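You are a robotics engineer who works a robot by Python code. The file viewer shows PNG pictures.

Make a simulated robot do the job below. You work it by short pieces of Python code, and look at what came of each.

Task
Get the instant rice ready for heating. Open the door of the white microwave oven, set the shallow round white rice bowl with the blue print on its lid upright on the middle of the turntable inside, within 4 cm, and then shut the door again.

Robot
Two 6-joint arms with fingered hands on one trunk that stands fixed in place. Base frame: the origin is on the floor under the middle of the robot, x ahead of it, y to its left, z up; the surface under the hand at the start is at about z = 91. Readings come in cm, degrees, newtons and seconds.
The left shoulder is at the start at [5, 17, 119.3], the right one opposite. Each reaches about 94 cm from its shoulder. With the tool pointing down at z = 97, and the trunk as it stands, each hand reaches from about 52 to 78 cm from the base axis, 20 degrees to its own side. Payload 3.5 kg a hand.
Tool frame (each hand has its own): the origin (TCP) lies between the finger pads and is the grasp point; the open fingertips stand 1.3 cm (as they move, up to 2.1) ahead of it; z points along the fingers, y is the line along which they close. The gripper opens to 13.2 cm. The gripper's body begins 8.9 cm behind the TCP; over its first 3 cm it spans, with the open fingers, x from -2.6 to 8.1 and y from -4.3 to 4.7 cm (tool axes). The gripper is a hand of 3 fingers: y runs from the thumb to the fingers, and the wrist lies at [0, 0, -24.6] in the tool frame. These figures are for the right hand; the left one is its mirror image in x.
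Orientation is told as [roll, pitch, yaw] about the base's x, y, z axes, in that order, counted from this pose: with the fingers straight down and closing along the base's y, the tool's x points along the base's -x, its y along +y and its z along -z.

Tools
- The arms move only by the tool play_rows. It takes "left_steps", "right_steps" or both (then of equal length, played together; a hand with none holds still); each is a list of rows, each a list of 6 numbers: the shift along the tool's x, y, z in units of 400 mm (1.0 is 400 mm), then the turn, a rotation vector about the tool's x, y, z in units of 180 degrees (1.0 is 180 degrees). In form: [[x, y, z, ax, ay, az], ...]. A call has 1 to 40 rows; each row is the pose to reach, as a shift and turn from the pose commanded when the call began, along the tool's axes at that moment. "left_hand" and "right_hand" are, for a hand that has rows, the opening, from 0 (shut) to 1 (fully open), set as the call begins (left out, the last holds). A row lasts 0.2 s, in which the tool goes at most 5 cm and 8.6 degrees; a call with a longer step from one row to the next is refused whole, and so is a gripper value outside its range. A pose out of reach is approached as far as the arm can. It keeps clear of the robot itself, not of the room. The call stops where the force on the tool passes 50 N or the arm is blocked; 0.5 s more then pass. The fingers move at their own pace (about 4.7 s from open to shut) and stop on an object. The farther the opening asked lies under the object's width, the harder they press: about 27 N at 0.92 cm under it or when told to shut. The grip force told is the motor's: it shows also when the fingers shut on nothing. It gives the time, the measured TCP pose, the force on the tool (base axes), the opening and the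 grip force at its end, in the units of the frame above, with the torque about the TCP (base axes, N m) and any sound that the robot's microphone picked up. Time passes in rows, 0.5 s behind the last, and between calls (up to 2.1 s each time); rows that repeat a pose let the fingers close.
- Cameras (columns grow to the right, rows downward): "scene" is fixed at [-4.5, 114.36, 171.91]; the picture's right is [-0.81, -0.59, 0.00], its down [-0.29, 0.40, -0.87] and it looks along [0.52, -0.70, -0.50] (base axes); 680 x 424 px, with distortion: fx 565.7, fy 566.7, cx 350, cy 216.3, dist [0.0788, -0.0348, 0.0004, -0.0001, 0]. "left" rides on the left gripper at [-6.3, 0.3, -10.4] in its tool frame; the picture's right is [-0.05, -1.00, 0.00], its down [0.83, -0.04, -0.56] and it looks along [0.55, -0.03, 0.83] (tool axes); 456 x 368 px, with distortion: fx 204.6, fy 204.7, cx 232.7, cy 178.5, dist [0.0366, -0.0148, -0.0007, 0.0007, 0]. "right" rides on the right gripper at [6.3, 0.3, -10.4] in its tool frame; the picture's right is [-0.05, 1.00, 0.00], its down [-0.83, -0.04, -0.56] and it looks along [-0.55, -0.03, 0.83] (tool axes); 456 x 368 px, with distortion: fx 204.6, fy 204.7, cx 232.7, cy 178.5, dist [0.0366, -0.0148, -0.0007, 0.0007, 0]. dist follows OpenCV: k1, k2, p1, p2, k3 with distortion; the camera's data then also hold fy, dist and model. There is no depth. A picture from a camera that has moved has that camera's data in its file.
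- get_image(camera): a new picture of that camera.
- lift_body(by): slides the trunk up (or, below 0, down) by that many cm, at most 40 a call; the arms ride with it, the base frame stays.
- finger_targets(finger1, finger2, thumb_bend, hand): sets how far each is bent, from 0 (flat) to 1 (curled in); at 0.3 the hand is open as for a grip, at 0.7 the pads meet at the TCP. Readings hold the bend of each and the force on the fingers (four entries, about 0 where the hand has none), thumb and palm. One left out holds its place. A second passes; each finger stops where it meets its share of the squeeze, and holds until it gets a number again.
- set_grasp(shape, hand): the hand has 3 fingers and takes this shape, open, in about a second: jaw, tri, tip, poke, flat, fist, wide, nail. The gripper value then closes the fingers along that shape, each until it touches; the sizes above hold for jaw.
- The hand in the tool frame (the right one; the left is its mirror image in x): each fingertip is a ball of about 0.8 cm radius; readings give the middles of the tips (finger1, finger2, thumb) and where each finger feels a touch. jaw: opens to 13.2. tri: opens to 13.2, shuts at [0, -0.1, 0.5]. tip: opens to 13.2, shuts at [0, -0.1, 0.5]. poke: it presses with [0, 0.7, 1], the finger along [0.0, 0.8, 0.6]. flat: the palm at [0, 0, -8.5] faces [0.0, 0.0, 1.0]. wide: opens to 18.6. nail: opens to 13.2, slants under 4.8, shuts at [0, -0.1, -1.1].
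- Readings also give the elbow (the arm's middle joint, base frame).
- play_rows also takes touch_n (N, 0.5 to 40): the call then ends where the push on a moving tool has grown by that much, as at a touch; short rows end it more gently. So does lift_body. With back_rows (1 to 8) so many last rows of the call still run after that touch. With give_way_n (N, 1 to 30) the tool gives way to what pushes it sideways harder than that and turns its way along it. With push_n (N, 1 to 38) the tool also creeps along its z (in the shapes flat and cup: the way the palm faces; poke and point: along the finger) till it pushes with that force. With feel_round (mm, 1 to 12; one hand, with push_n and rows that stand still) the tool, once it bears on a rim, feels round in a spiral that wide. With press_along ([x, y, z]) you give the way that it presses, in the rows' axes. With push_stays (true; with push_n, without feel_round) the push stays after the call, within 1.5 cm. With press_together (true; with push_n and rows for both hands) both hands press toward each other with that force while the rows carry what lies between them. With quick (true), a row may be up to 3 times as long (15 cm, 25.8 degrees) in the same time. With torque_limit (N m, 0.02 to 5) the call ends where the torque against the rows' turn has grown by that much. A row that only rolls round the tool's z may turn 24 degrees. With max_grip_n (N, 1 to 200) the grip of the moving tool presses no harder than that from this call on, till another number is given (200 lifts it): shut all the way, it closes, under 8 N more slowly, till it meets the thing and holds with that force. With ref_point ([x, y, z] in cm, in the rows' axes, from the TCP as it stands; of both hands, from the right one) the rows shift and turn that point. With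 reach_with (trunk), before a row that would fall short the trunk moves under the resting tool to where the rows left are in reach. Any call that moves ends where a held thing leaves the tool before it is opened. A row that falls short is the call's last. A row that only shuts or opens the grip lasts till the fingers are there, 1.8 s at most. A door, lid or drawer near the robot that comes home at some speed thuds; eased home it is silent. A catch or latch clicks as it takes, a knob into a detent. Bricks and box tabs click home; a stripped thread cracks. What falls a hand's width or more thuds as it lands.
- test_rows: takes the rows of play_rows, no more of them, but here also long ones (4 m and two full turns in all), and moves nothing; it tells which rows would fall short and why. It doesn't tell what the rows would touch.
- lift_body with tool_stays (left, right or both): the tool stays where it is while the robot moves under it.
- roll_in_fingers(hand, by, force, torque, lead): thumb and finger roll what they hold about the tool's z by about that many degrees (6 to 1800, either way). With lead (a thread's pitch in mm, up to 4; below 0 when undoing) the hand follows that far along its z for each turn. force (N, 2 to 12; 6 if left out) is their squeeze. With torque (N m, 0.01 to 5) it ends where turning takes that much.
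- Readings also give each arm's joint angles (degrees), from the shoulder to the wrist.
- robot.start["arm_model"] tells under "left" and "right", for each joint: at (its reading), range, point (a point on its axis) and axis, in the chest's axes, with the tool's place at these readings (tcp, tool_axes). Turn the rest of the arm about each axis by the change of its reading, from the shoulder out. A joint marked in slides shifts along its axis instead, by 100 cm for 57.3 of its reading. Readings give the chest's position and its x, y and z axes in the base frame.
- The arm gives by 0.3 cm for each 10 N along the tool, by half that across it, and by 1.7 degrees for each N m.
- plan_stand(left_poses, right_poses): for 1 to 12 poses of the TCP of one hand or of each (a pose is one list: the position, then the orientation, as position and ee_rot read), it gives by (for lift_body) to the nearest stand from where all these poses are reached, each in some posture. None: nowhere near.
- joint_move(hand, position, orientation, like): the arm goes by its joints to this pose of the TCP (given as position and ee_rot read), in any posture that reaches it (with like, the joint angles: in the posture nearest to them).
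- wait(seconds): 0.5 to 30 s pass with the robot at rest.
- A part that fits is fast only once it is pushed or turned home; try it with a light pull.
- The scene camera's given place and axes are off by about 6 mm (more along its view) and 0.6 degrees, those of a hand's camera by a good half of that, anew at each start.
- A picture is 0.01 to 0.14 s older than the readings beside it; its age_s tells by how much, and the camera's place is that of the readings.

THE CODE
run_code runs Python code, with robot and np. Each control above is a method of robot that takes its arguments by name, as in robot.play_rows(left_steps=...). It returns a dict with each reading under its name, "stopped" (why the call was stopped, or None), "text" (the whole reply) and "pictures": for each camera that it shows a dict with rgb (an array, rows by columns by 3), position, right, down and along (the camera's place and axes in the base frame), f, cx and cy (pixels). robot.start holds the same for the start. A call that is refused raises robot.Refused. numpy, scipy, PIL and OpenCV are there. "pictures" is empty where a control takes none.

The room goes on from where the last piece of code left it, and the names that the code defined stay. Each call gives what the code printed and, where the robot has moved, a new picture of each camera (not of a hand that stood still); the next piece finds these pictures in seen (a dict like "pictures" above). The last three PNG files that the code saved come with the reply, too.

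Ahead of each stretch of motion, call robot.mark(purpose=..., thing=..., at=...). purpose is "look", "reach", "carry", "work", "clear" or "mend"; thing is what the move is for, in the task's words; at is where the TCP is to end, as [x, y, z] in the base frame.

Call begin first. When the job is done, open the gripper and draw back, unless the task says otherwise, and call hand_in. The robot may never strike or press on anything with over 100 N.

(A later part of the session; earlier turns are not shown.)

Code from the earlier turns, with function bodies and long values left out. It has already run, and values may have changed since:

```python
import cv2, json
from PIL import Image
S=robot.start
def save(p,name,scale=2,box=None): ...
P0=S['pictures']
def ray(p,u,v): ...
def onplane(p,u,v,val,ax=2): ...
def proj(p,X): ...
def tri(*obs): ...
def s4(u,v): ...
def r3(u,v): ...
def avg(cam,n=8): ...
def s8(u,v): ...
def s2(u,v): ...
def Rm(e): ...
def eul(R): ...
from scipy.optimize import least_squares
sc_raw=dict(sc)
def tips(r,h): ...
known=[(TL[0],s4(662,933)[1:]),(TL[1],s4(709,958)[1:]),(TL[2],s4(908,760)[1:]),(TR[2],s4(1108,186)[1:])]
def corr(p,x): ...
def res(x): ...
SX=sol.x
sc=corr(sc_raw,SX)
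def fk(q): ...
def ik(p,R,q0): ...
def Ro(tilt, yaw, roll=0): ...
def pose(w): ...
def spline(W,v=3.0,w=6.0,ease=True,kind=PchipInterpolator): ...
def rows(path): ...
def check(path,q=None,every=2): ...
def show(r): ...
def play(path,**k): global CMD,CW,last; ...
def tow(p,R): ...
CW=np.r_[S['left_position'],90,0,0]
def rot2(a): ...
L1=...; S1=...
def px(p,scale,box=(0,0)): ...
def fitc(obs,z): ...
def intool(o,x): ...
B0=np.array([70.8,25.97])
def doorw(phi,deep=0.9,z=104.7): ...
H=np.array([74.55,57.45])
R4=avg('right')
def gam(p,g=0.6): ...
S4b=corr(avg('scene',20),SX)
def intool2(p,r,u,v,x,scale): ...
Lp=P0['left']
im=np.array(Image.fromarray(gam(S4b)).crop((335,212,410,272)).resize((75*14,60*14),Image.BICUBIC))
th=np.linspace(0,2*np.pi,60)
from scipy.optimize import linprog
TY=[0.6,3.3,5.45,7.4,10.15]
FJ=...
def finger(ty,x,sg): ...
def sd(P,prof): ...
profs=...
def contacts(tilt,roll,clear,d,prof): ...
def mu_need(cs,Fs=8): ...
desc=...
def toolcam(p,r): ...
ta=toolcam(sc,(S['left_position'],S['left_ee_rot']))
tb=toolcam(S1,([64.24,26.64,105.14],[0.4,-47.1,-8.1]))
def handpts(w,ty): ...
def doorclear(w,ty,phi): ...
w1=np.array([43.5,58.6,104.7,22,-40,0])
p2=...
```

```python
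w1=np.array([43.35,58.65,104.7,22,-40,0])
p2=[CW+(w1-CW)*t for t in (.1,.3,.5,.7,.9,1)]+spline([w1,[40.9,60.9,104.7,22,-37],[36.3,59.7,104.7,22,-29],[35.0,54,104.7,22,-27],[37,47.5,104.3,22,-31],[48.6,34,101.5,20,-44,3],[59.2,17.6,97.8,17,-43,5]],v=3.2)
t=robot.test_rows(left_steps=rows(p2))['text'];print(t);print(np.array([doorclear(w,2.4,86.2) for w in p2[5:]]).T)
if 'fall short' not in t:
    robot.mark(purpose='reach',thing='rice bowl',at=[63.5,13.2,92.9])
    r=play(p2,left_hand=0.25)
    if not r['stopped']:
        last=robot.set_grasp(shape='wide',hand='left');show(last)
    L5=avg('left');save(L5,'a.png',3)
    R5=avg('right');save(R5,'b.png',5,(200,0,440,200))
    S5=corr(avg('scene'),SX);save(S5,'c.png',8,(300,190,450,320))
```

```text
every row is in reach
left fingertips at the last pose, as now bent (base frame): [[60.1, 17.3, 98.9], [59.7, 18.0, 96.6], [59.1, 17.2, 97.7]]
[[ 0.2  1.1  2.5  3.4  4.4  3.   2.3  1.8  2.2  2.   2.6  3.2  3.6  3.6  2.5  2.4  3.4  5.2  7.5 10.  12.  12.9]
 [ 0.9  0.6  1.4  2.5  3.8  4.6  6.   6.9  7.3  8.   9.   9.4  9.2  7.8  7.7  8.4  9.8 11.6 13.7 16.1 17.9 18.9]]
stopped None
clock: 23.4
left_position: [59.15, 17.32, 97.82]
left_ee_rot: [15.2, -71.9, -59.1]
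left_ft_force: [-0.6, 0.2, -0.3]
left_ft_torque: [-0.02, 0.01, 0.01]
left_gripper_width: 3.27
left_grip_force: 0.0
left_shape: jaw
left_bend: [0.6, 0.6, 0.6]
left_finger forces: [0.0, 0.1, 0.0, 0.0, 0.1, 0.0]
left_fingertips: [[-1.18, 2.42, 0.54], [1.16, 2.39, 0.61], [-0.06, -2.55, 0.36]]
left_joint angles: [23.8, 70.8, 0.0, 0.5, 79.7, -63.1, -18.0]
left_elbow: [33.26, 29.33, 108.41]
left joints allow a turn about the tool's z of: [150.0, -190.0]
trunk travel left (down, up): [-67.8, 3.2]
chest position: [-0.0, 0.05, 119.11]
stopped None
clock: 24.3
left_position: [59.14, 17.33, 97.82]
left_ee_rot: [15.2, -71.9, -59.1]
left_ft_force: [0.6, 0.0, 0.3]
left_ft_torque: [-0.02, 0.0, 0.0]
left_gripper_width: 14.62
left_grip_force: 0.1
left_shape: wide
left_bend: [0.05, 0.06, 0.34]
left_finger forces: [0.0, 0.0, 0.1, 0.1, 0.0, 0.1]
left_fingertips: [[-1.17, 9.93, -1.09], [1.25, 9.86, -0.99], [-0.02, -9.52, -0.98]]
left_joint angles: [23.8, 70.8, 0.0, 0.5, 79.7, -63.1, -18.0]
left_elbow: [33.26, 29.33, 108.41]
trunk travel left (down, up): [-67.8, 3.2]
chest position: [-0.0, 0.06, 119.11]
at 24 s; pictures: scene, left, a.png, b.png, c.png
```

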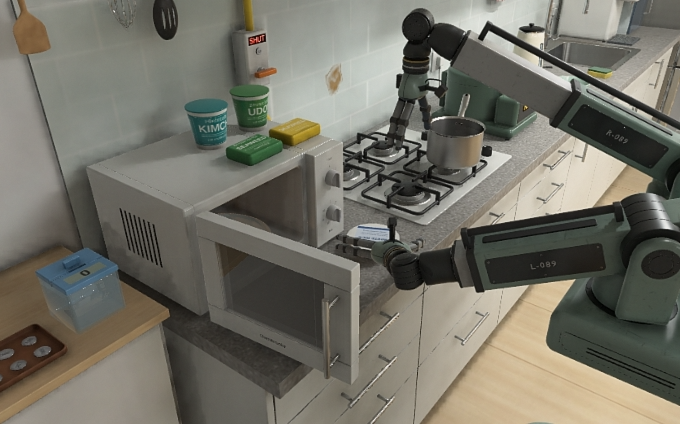

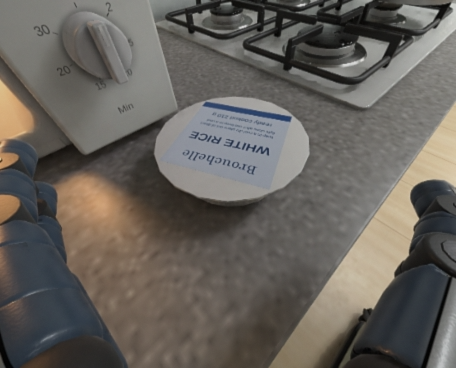

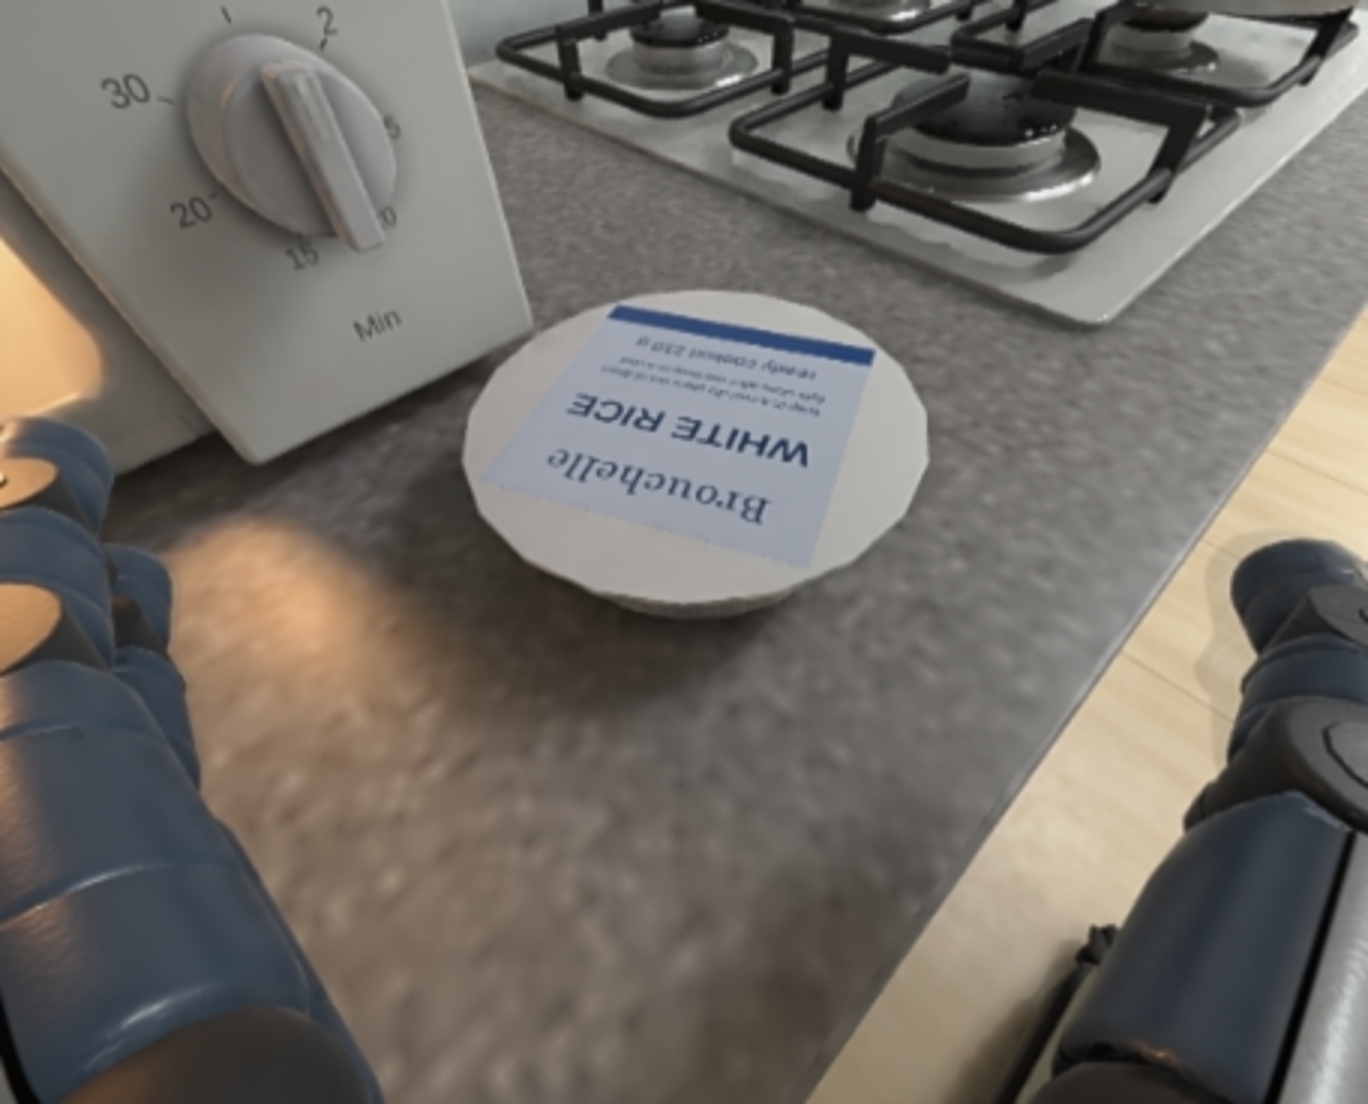

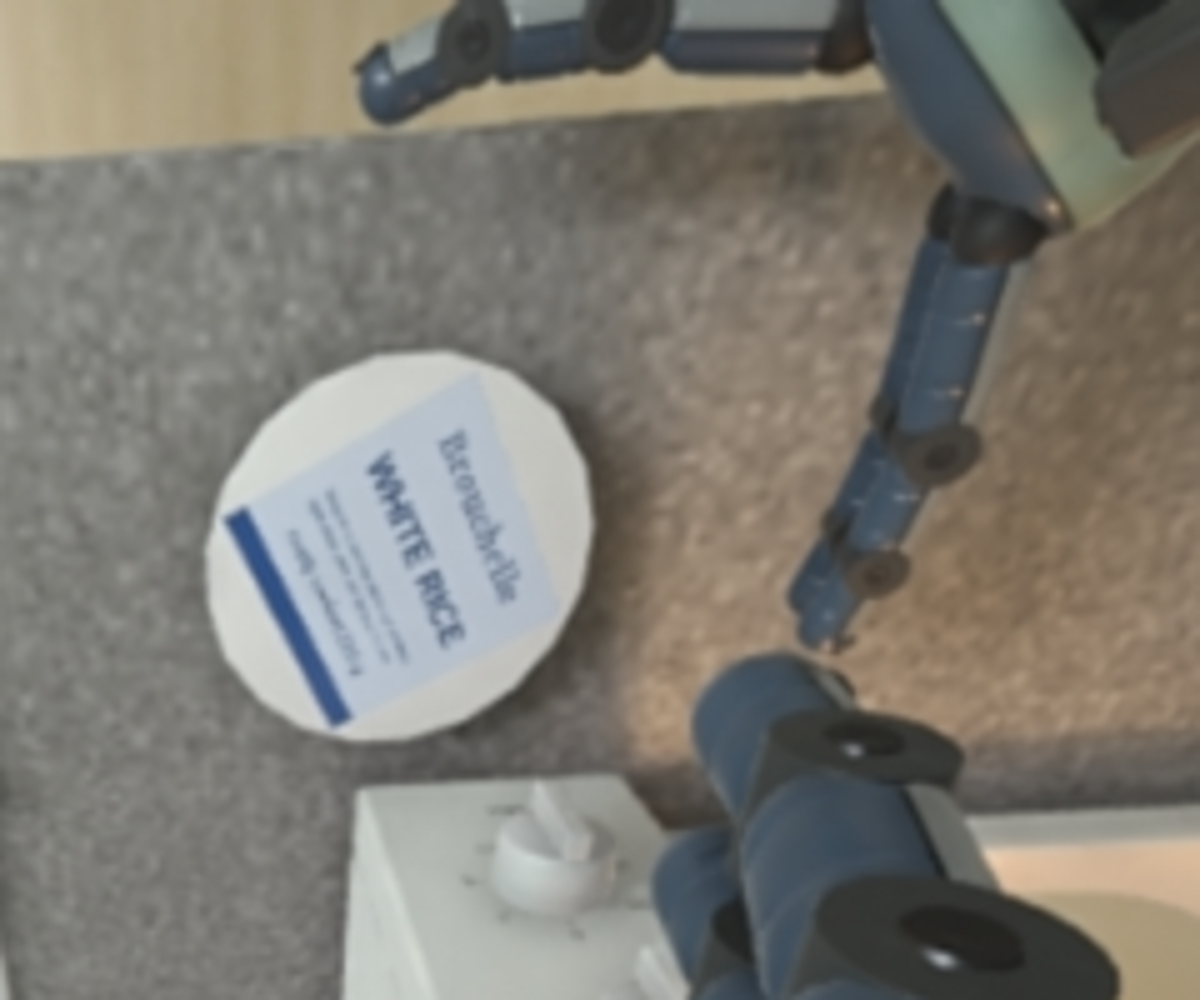

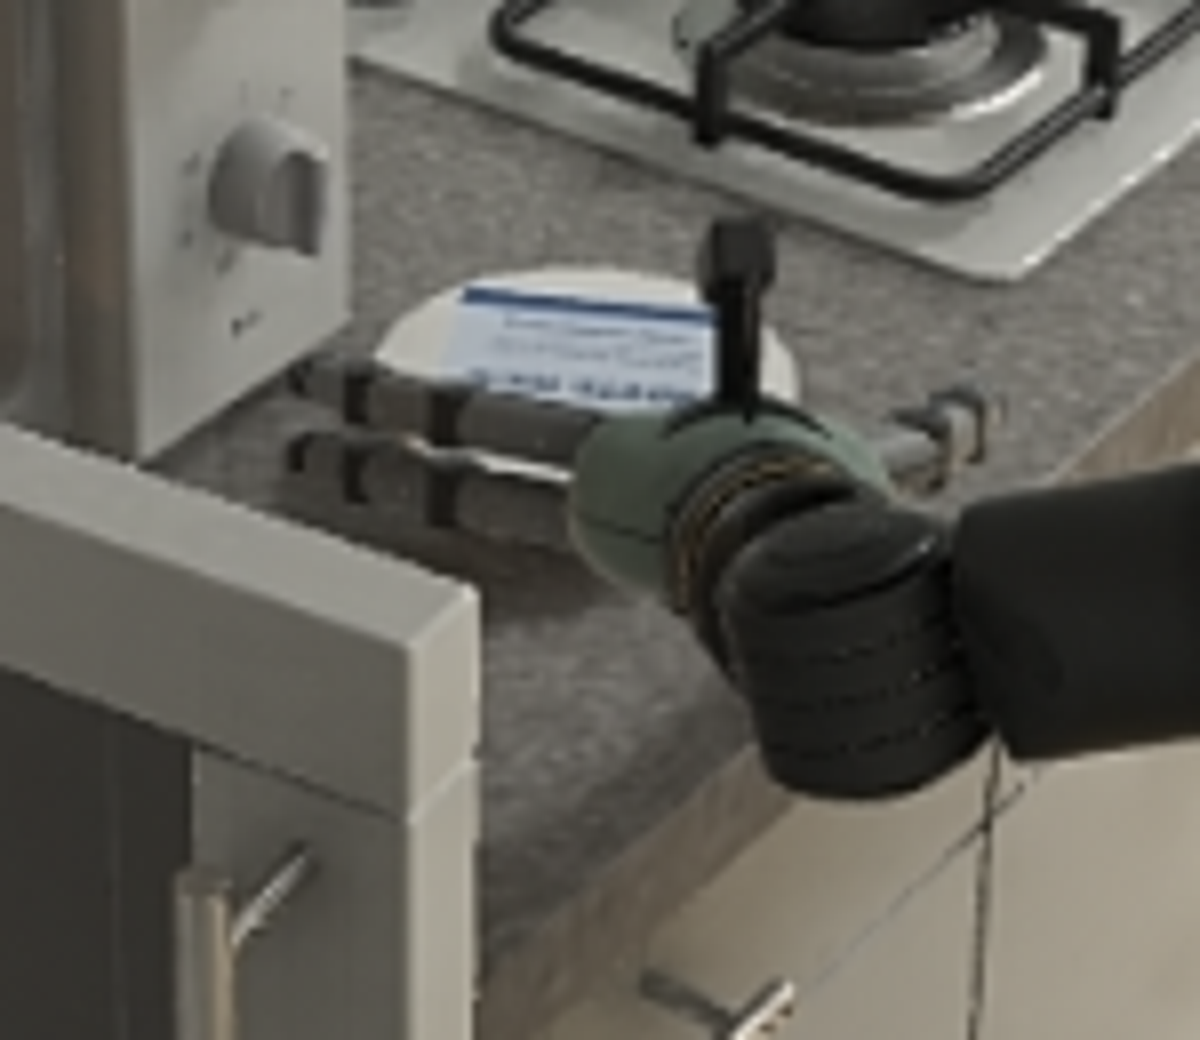

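```python
l5=px(L5,3);l1=px(L1,3);r5=px(R5,5,(200,0));s1=px(S1,5,(240,100))
POSE={'L1':Rm([0.4,-47.1,-8.1]),'L5':Rm(last['left_ee_rot'])}
T5=tips(last,'left')
obs={'A':[('L1',l1(1248,591)),('L5',l5(875,349)),('R',r5(222,518)),('S',s1(764,647))],
'B':[('L1',l1(1083,391)),('L5',l5(615,304)),('R',r5(333,730)),('S',s1(592,629))],
'C':[('L5',l5(810,567)),('R',r5(474,372))],
'D':[('L5',l5(481,481)),('R',r5(559,611))],
'gap':[('L1',l1(747,356)),('L5',l5(255,465)),('R',r5(620,773)),('S',s1(385,747))],
'cor':[('L1',l1(1002,334)),('L5',l5(533,327)),('R',r5(356,788))],
'knob':[('L1',l1(1017,224)),('L5',l5(293,72)),('R',r5(574,842))]}
kn=[('R',r5(388,92),T5[2]),('R',r5(824,622),T5[0]),('L1',l1(533,439),np.array([64.24,26.64,105.14])+POSE['L1']@[-1.27,3.28,.48]),('L1',l1(546,544),np.array([64.24,26.64,105.14])+POSE['L1']@[1.21,3.28,.5])]+[('S',(0,)+tuple(uv),X) for X,uv in known]
def lcorr(p,R,x): return corr(p,np.r_[R@x[:3],R@x[3:6]])
def cams(x): return {'L1':lcorr(L1,POSE['L1'],x[:6]),'L5':lcorr(L5,POSE['L5'],x[:6]),'R':corr(R5,x[6:12]),'S':corr(sc_raw,x[12:18])}
X0=np.array([tri(*[o for _,o in v])[0] for v in obs.values()])
def res(x):
    C=cams(x);X=x[18:].reshape(-1,3);r=[]
    for Xi,v in zip(X,obs.values()):
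        for c,o in v:r+=list((proj(C[c],Xi)[0]-o[1:])/.7)
    for c,o,Xk in kn:r+=list((proj(C[c],Xk)[0]-o[1:])/(2 if c=='L1' else 1.2))
    return np.r_[r,x[:18]/np.repeat([.35,.3,.35,.3,.6,.6],3)]
sol=least_squares(res,np.r_[np.zeros(12),SX,X0.ravel()]);BX=sol.x;print(BX[:18].reshape(3,6),np.abs(sol.fun).max());print(dict(zip(obs,BX[18:].reshape(-1,3))))
C=cams(BX);zt=BX[18:].reshape(-1,3)[:4,2].mean();l5c=px(C['L5'],3);r5c=px(C['R'],5,(200,0))
print('top',zt,fitc([l5c(u,v) for u,v in [(462,455),(478,512),(528,562),(608,595),(710,603),(805,580),(905,515),(930,455),(925,402),(880,340),(790,300),(705,290),(620,298),(530,340),(480,392)]],zt),
 fitc([r5c(u,v) for u,v in [(206,570),(595,525),(440,350),(370,743),(290,398),(520,686),(250,690),(550,410)]],zt))
for z in (90.5,91,91.5): print(z,'edge',onplane(*l5c(900,945),z)[0],onplane(*l5c(1280,430),z)[0],onplane(*r5c(300,140),z)[0],onplane(*px(C['L1'],3)(800,929),z)[0],'base',onplane(*l5c(690,619),z))
# counter height by texture agreement of the two left pictures
xs,ys=np.meshgrid(np.arange(57,66,.06),np.arange(22.3,25.5,.06))
def samp(p,z):
    uv=proj(p,np.c_[xs.ravel(),ys.ravel(),np.full(xs.size,z)]).reshape(*xs.shape,2).astype(np.float32)
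    g=cv2.remap(p['rgb'].mean(2).astype(np.float32),uv[...,0],uv[...,1],cv2.INTER_CUBIC);return cv2.GaussianBlur(g,(0,0),1.5)/cv2.GaussianBlur(g,(0,0),8)-1
for z in np.arange(90.2,92,.2):
    m=cv2.matchTemplate(samp(C['L1'],z),samp(C['L5'],z)[8:-8,8:-8],cv2.TM_CCOEFF_NORMED);i=np.unravel_index(m.argmax(),m.shape);print(round(z,1),round(float(m.max()),2),(np.array(i)-8)*.06)
```

```text
[[-0.01 -0.11 -0.23  0.25  0.27  0.63]
 [ 0.43 -0.01 -0.2   0.16  0.24  0.19]
 [ 0.43 -0.09  0.61 -0.44 -0.38 -0.5 ]] 2.6427295556303374
{'A': array([62.62,  6.7 , 94.61]), 'B': array([70.79, 10.87, 94.7 ]), 'C': array([58.57, 14.78, 94.48]), 'D': array([66.77, 18.9 , 94.46]), 'gap': array([74.53, 23.24, 92.63]), 'cor': array([74.54, 12.32, 92.81]), 'knob': array([ 72.07,  17.58, 102.5 ])}
top 94.56376436229911 [64.68 12.78  6.86] [64.81 12.83  6.82]
90.5 edge 52.31523138480713 52.09619554534411 52.31464969312718 52.0128918746321 base [61.39 16.28 90.5 ]
91 edge 52.36217677383155 52.14998231374991 52.331079740774854 52.1937258645345 base [61.15 16.48 91.  ]
91.5 edge 52.40912216285598 52.20376908215571 52.347509788422535 52.3745598544369 base [60.92 16.67 91.5 ]
90.2 0.95 [-0.18 -0.42]
90.4 0.96 [-0.12 -0.36]
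90.6 0.97 [-0.06 -0.24]
90.8 0.97 [-0.06 -0.12]
91.0 0.98 [ 0.   -0.06]
91.2 0.98 [0.06 0.06]
91.4 0.97 [0.12 0.18]
91.6 0.96 [0.18 0.24]
91.8 0.96 [0.18 0.36]
at 24 s; pictures: none, as the robot has not moved
```

```python
BC=np.array([64.6,12.65]);G=np.r_[BC+rot2(-42)@[-1.2,0],93.0,15,-42,5]
robot.mark(purpose='reach',thing='rice bowl',at=[float(x) for x in G[:3]])
p3=spline([CW,[61.6,15.3,94.4,15.5,-42.4,5],G],v=1.5)
r=play(p3,left_hand=0.92,touch_n=4)
print(tips(last,'left'))
L6=avg('left',4);save(L6,'a.png',2)
R6=avg('right');save(R6,'b.png',5,(200,0,440,200))
```

```text
stopped None
clock: 28.2
left_position: [63.83, 13.24, 92.9]
left_ee_rot: [17.4, -74.0, -60.1]
left_ft_force: [-0.6, 0.5, 1.2]
left_ft_torque: [0.01, -0.01, -0.03]
left_gripper_width: 16.99
left_grip_force: 0.1
left_shape: wide
left_bend: [0.12, 0.12, 0.0]
left_finger forces: [0.0, 0.1, 0.0, 0.1, 0.0, 0.0]
left_fingertips: [[-1.24, 9.3, -0.66], [1.22, 9.37, -0.66], [-0.06, -9.46, -0.97]]
left_joint angles: [16.5, 65.3, 0.0, 3.0, 88.0, -55.5, -24.7]
left_elbow: [37.15, 26.57, 103.79]
left joints allow a turn about the tool's z of: [140.0, -190.0]
trunk travel left (down, up): [-67.8, 3.2]
chest position: [-0.0, 0.05, 119.11]
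[[69.89 20.11 95.03]
 [69.6  20.75 92.67]
 [56.67  7.   92.43]]
at 28 s; pictures: scene, left, a.png, b.png
```

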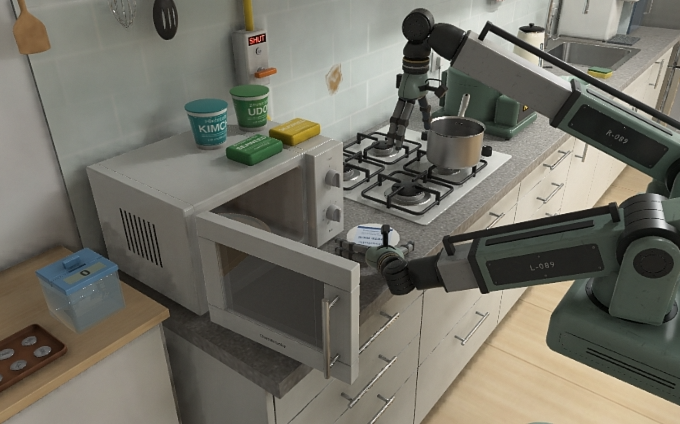

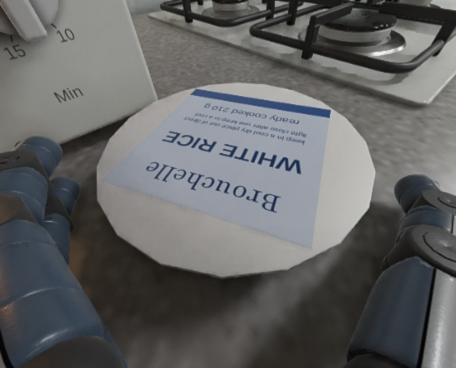

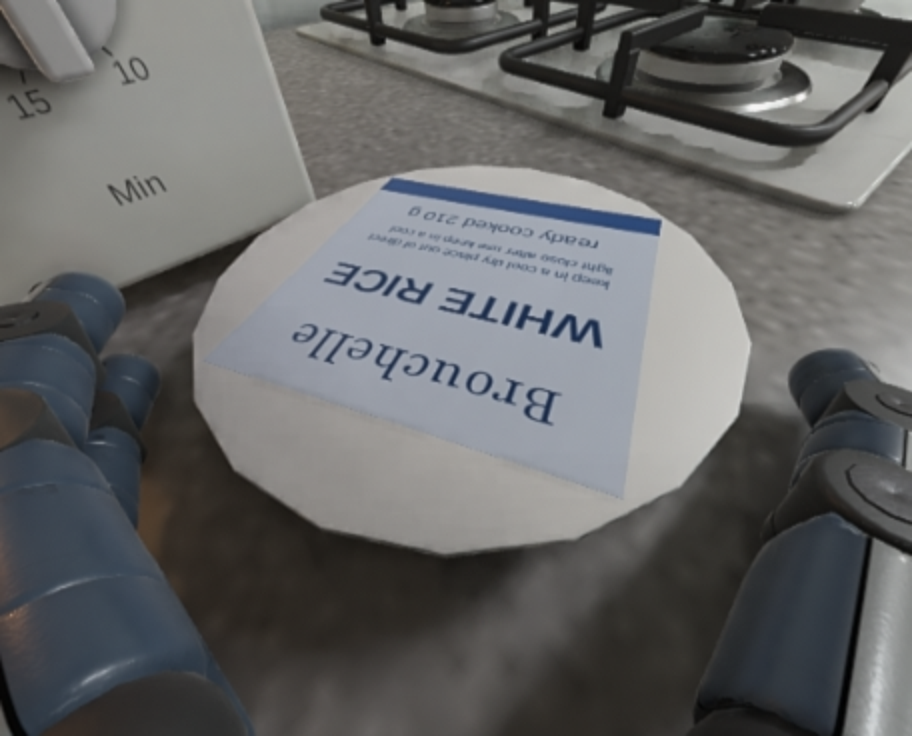

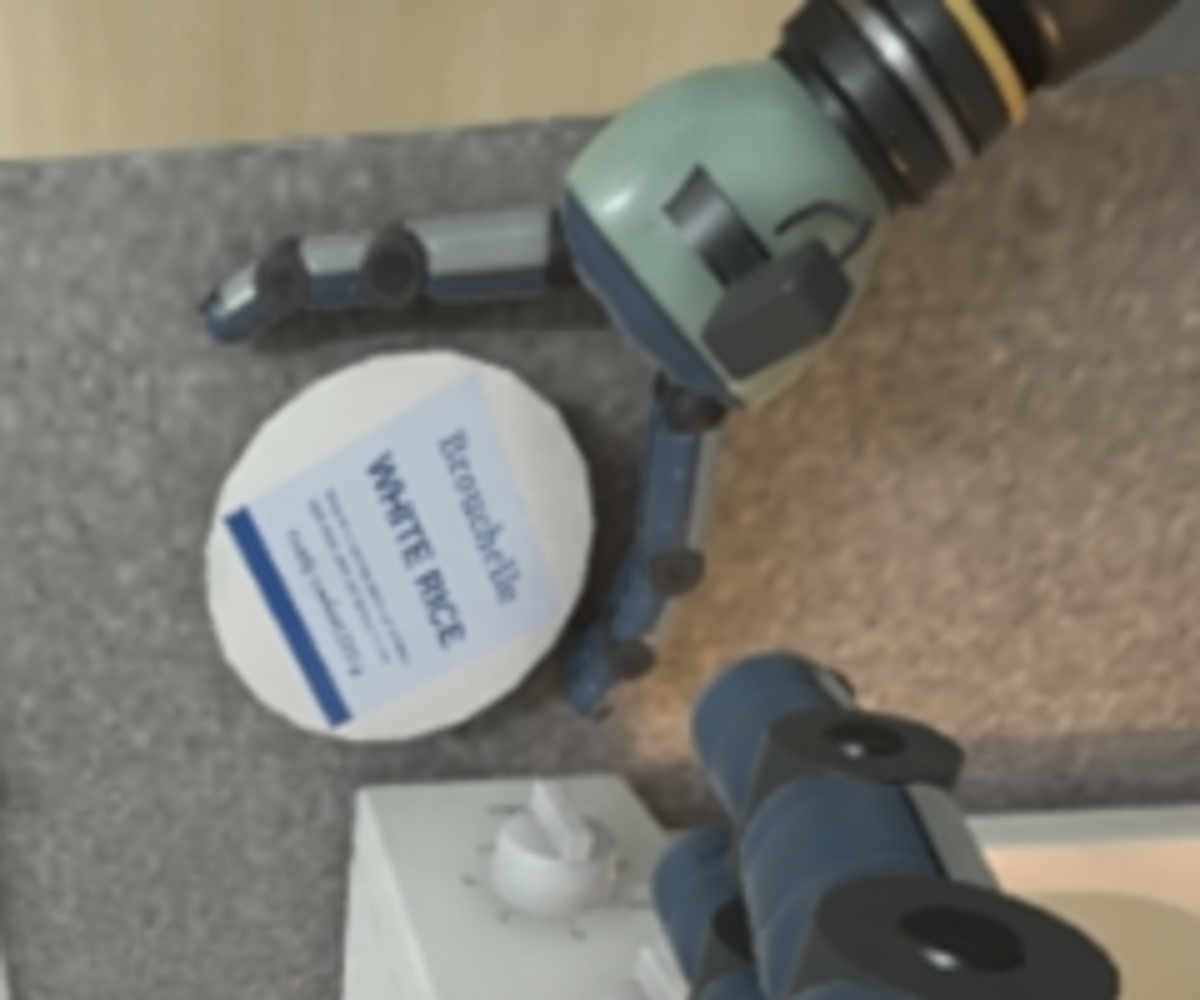

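```python
r=play([CW]*12,left_hand=0.0,max_grip_n=10)
print(tips(last,'left'))
L7=avg('left',4);save(L7,'a.png',2)
R7=avg('right');save(R7,'b.png',5,(200,0,440,200))
```

```text
stopped None
clock: 33.5
left_position: [63.83, 13.23, 92.87]
left_ee_rot: [17.7, -74.0, -60.4]
left_ft_force: [0.1, 0.3, 0.0]
left_mean force: [-0.03, 0.02, -0.01]
left_ft_torque: [0.01, -0.04, 0.01]
left_gripper_width: 11.52
left_grip_force: 9.7
left_shape: wide
left_bend: [0.3, 0.4, 0.36]
left_finger forces: [2.9, 4.9, 0.1, 0.0, 7.9, 0.1]
left_fingertips: [[-1.22, 7.34, 0.43], [1.23, 5.87, 0.6], [-0.01, -6.38, 0.49]]
left_touch: [[-1.13, 6.67, 0.38], [0.89, 5.32, 0.65], [-0.18, -5.76, 0.48]]
left_joint angles: [16.5, 65.3, 0.0, 3.0, 88.1, -55.5, -24.8]
left_elbow: [37.15, 26.57, 103.79]
left joints allow a turn about the tool's z of: [140.0, -190.0]
trunk travel left (down, up): [-67.8, 3.2]
chest position: [0.01, 0.05, 119.11]
[[69.32 17.98 94.54]
 [68.11 17.39 92.02]
 [59.82  8.29 92.22]]
at 33 s; pictures: scene, left, a.png, b.png
```

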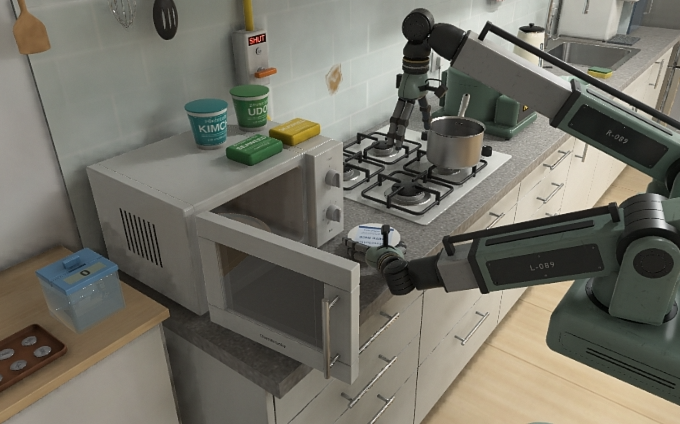

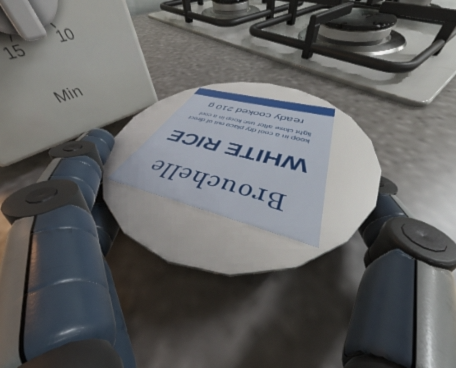

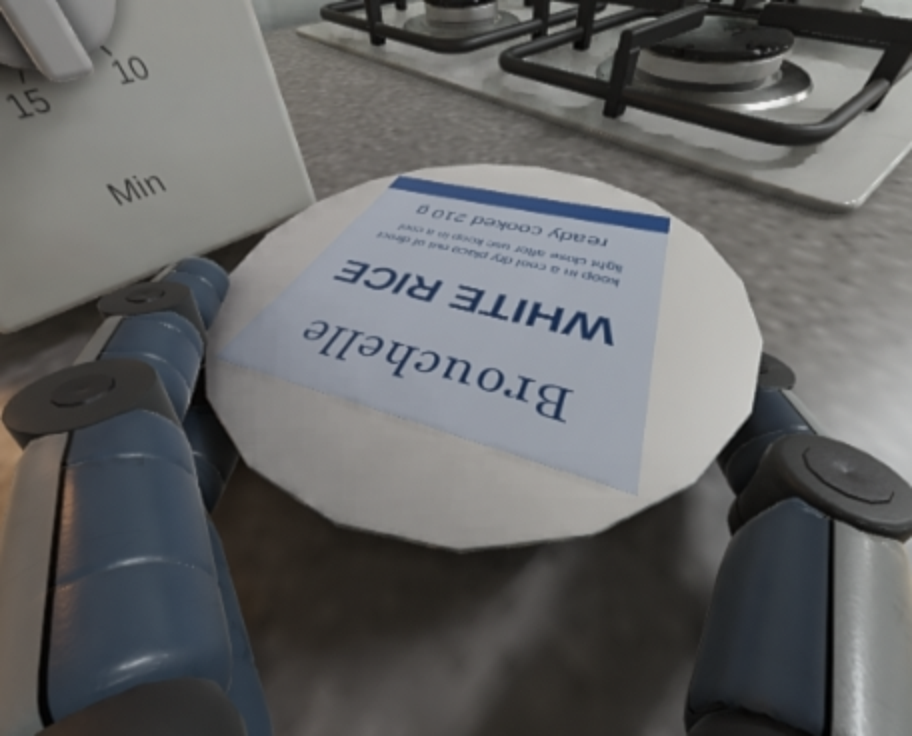

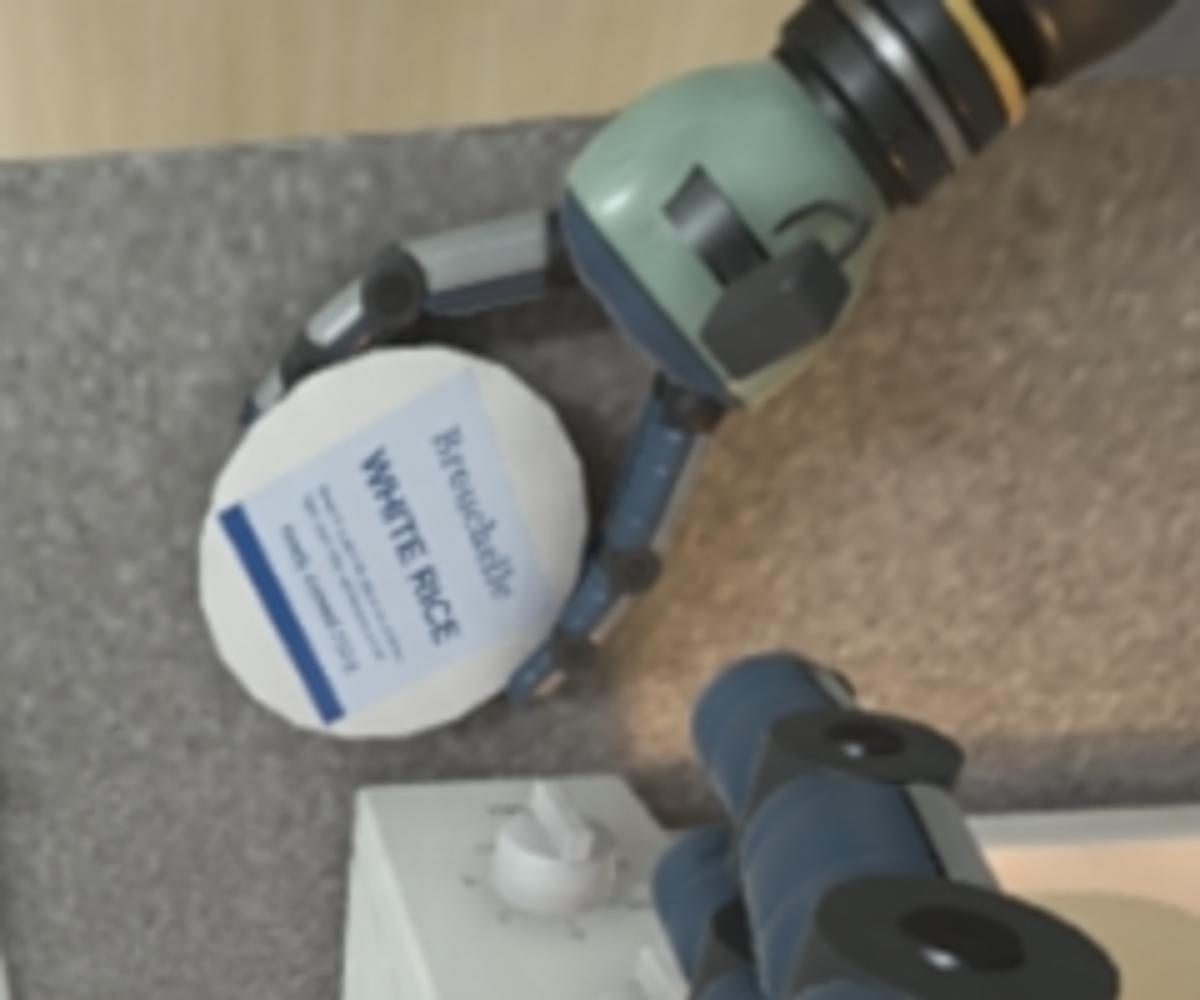

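```python
robot.mark(purpose='carry',thing='rice bowl',at=[91.4,39.9,98.0])
w=CW.copy()
r=play([w+np.array([-1.2*t*t,0,3*t,0,-1*t,0]) for t in (.1,.3,.55,.8,.95,1,1,1)])
L8=avg('left',4);save(L8,'a.png',2)
S8=corr(avg('scene'),SX);save(S8,'c.png',8,(300,190,450,320))
```

```text
stopped None
clock: 36.1
left_position: [62.58, 13.45, 95.98]
left_ee_rot: [17.2, -74.4, -61.0]
left_ft_force: [0.3, 1.3, -2.3]
left_mean force: [-0.01, 0.24, -2.07]
left_ft_torque: [0.02, 0.01, 0.01]
left_gripper_width: 11.47
left_grip_force: 10.1
left_shape: wide
left_bend: [0.3, 0.4, 0.36]
left_finger forces: [2.2, 5.9, 0.1, 0.0, 7.7, 0.0]
left_fingertips: [[-1.22, 7.34, 0.43], [1.23, 5.87, 0.6], [-0.01, -6.38, 0.49]]
left_touch: [[-1.17, 6.71, 0.5], [0.85, 5.32, 0.59], [-0.2, -5.83, 0.64]]
left_joint angles: [17.6, 68.1, 0.0, 1.9, 85.8, -57.6, -21.5]
left_elbow: [36.1, 26.95, 106.25]
left joints allow a turn about the tool's z of: [150.0, -190.0]
trunk travel left (down, up): [-67.8, 3.2]
chest position: [0.02, 0.06, 119.11]
at 36 s; pictures: scene, left, a.png, c.png
```

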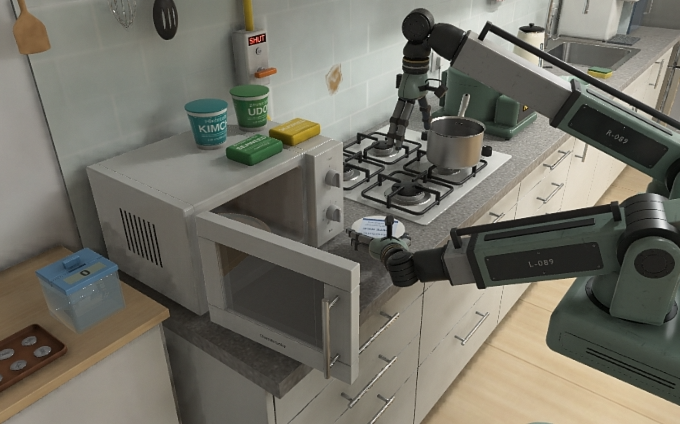

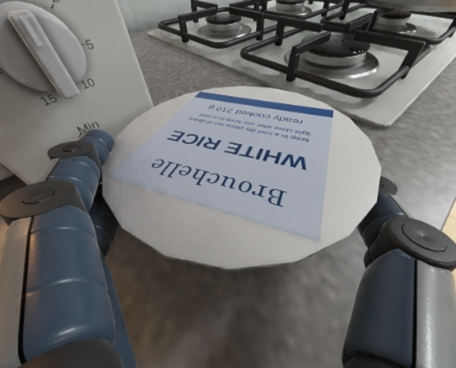

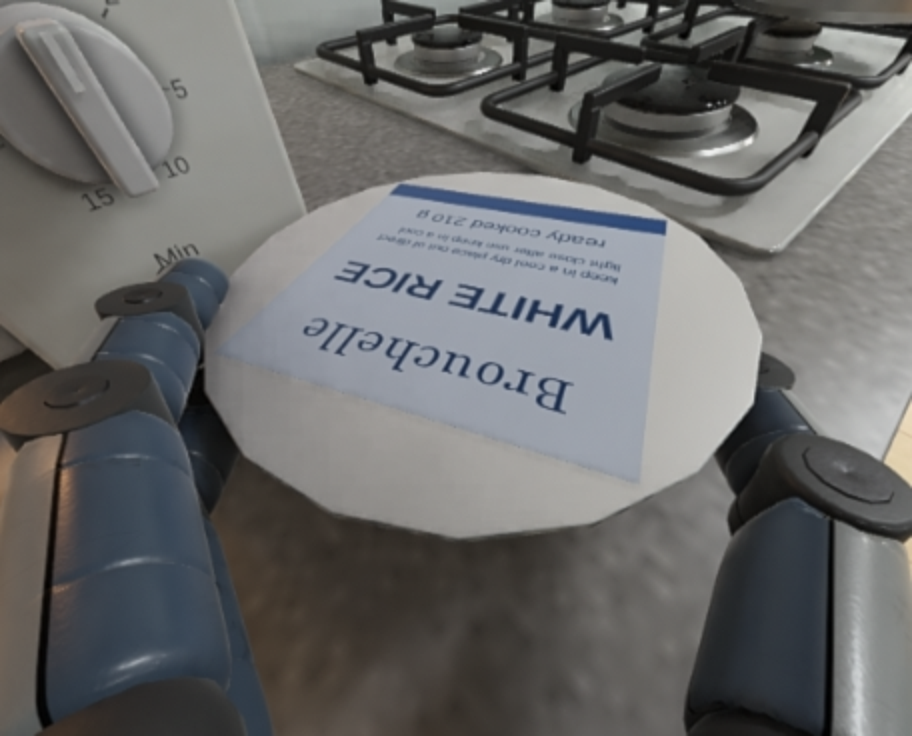

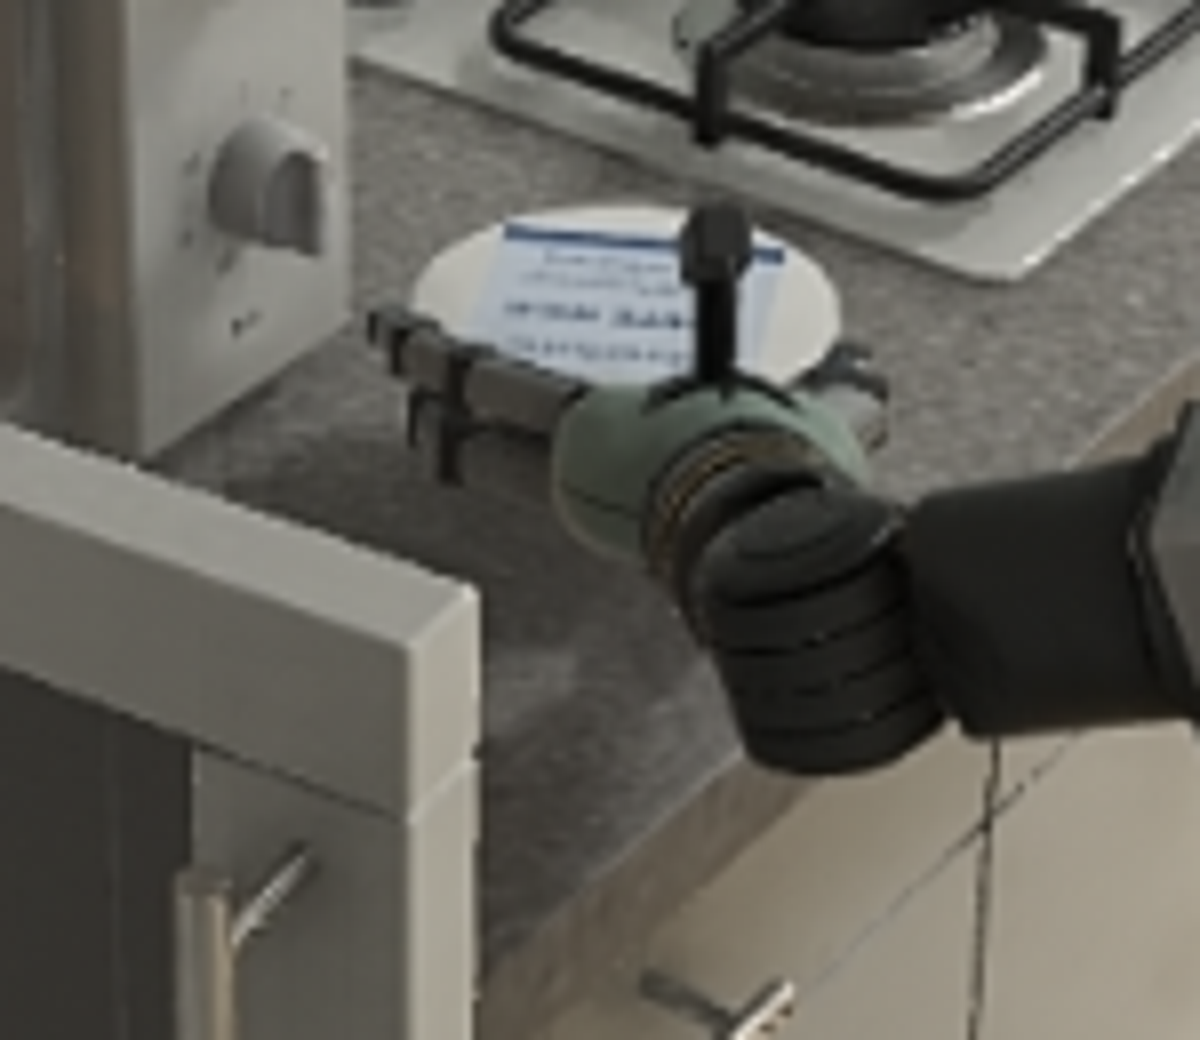

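```python
e=onplane(*px(S8,8,(300,190))(412,648),117.7);PHI=np.degrees(np.arctan2(H[0]-e[0],H[1]-e[1]));print(e,PHI)
p4=spline([CW,[61.7,19.5,99.6,14.5,-38,5],[63.5,31,100.8,14,-18,5],[70,38.3,100.8,14,-4,5]],v=2.6,w=5)
q=check(p4,every=4);check(spline([p4[-1],[80,39.7,100.5,14,0,5],[91.3,39.9,100,14,0,5],[91.3,39.9,97.8,15,0,5]]),q,every=3)
print([float(doorclear(w,7.4,PHI)[0]) for w in p4])
t=robot.test_rows(left_steps=rows(p4))['text'];print(t)
if 'fall short' not in t:
    r=play(p4)
    L9=avg('left',6);save(L9,'a.png',3)
    R9=avg('right');save(R9,'b.png',5,(256,60,456,280))
```

```text
[ 40.47  53.86 117.7 ] 83.98860516490785
0 [ 62.3  14.1  96.5  14.9 -42.7   5. ] [ 18.3  68.6   1.8  85.4 -58.  -21.2] dq 0.7 
4 [ 61.8  22.  100.   14.4 -34.7   5. ] [ 26.5  72.4   0.9  83.6 -58.7 -17.1] dq 2.0 
8 [ 63.6  31.3 100.8  14.  -17.5   5. ] [ 30.9  73.2   0.9  86.4 -46.7 -15. ] dq 3.5 
12 [ 69.3  37.8 100.8  14.   -5.    5. ] [ 29.5  74.9   3.5  87.4 -33.3 -11.3] dq 2.5 
13 [ 70.   38.3 100.8  14.   -4.    5. ] [ 29.2  75.    3.9  87.4 -32.1 -10.9] dq 1.2 
0 [ 71.   38.5 100.8  14.   -3.4   5. ] [ 28.5  75.3   4.3  87.3 -30.9 -10.4] dq 1.2 
3 [ 78.8  39.6 100.5  14.   -0.1   5. ] [ 24.4  76.8   8.2  85.2 -23.8  -6. ] dq 2.0 
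6 [ 87.6  39.9 100.3  14.    0.    5. ] [ 21.3  78.3  12.8  81.4 -20.9  -1.2] dq 1.6 
9 [91.3 39.9 97.8 15.   0.   5. ] [ 20.1  77.2  15.   81.3 -19.6  -1.2] dq 0.7 
[15.3, 14.2, 12.7, 11.1, 9.8, 8.7, 8.0, 7.4, 6.8, 6.3, 6.0, 5.8, 5.8, 5.8]
every row is in reach
left fingertips at the last pose, as now bent (base frame): [[71.4, 45.3, 102.5], [70.8, 44.1, 100.1], [69.9, 31.9, 100.2]]
stopped None
clock: 39.5
left_position: [70.09, 38.35, 100.9]
left_ee_rot: [19.2, -75.1, -23.5]
left_ft_force: [-0.5, 0.1, -2.2]
left_ft_torque: [0.02, 0.06, -0.02]
left_gripper_width: 11.46
left_grip_force: 9.5
left_shape: wide
left_bend: [0.3, 0.4, 0.36]
left_finger forces: [1.7, 6.2, 0.0, 0.0, 7.5, 0.0]
left_fingertips: [[-1.18, 7.4, 0.48], [1.23, 5.87, 0.6], [-0.01, -6.38, 0.49]]
left_touch: [[-1.1, 6.68, 0.48], [0.93, 5.35, 0.63], [-0.14, -5.68, 0.62]]
left_joint angles: [29.0, 75.3, 0.0, 3.9, 86.9, -31.8, -10.3]
left_elbow: [37.91, 35.22, 109.5]
left joints allow a turn about the tool's z of: [160.0, -180.0]
trunk travel left (down, up): [-67.8, 3.2]
chest position: [0.02, 0.08, 119.11]
at 39 s; pictures: scene, left, a.png, b.png
```

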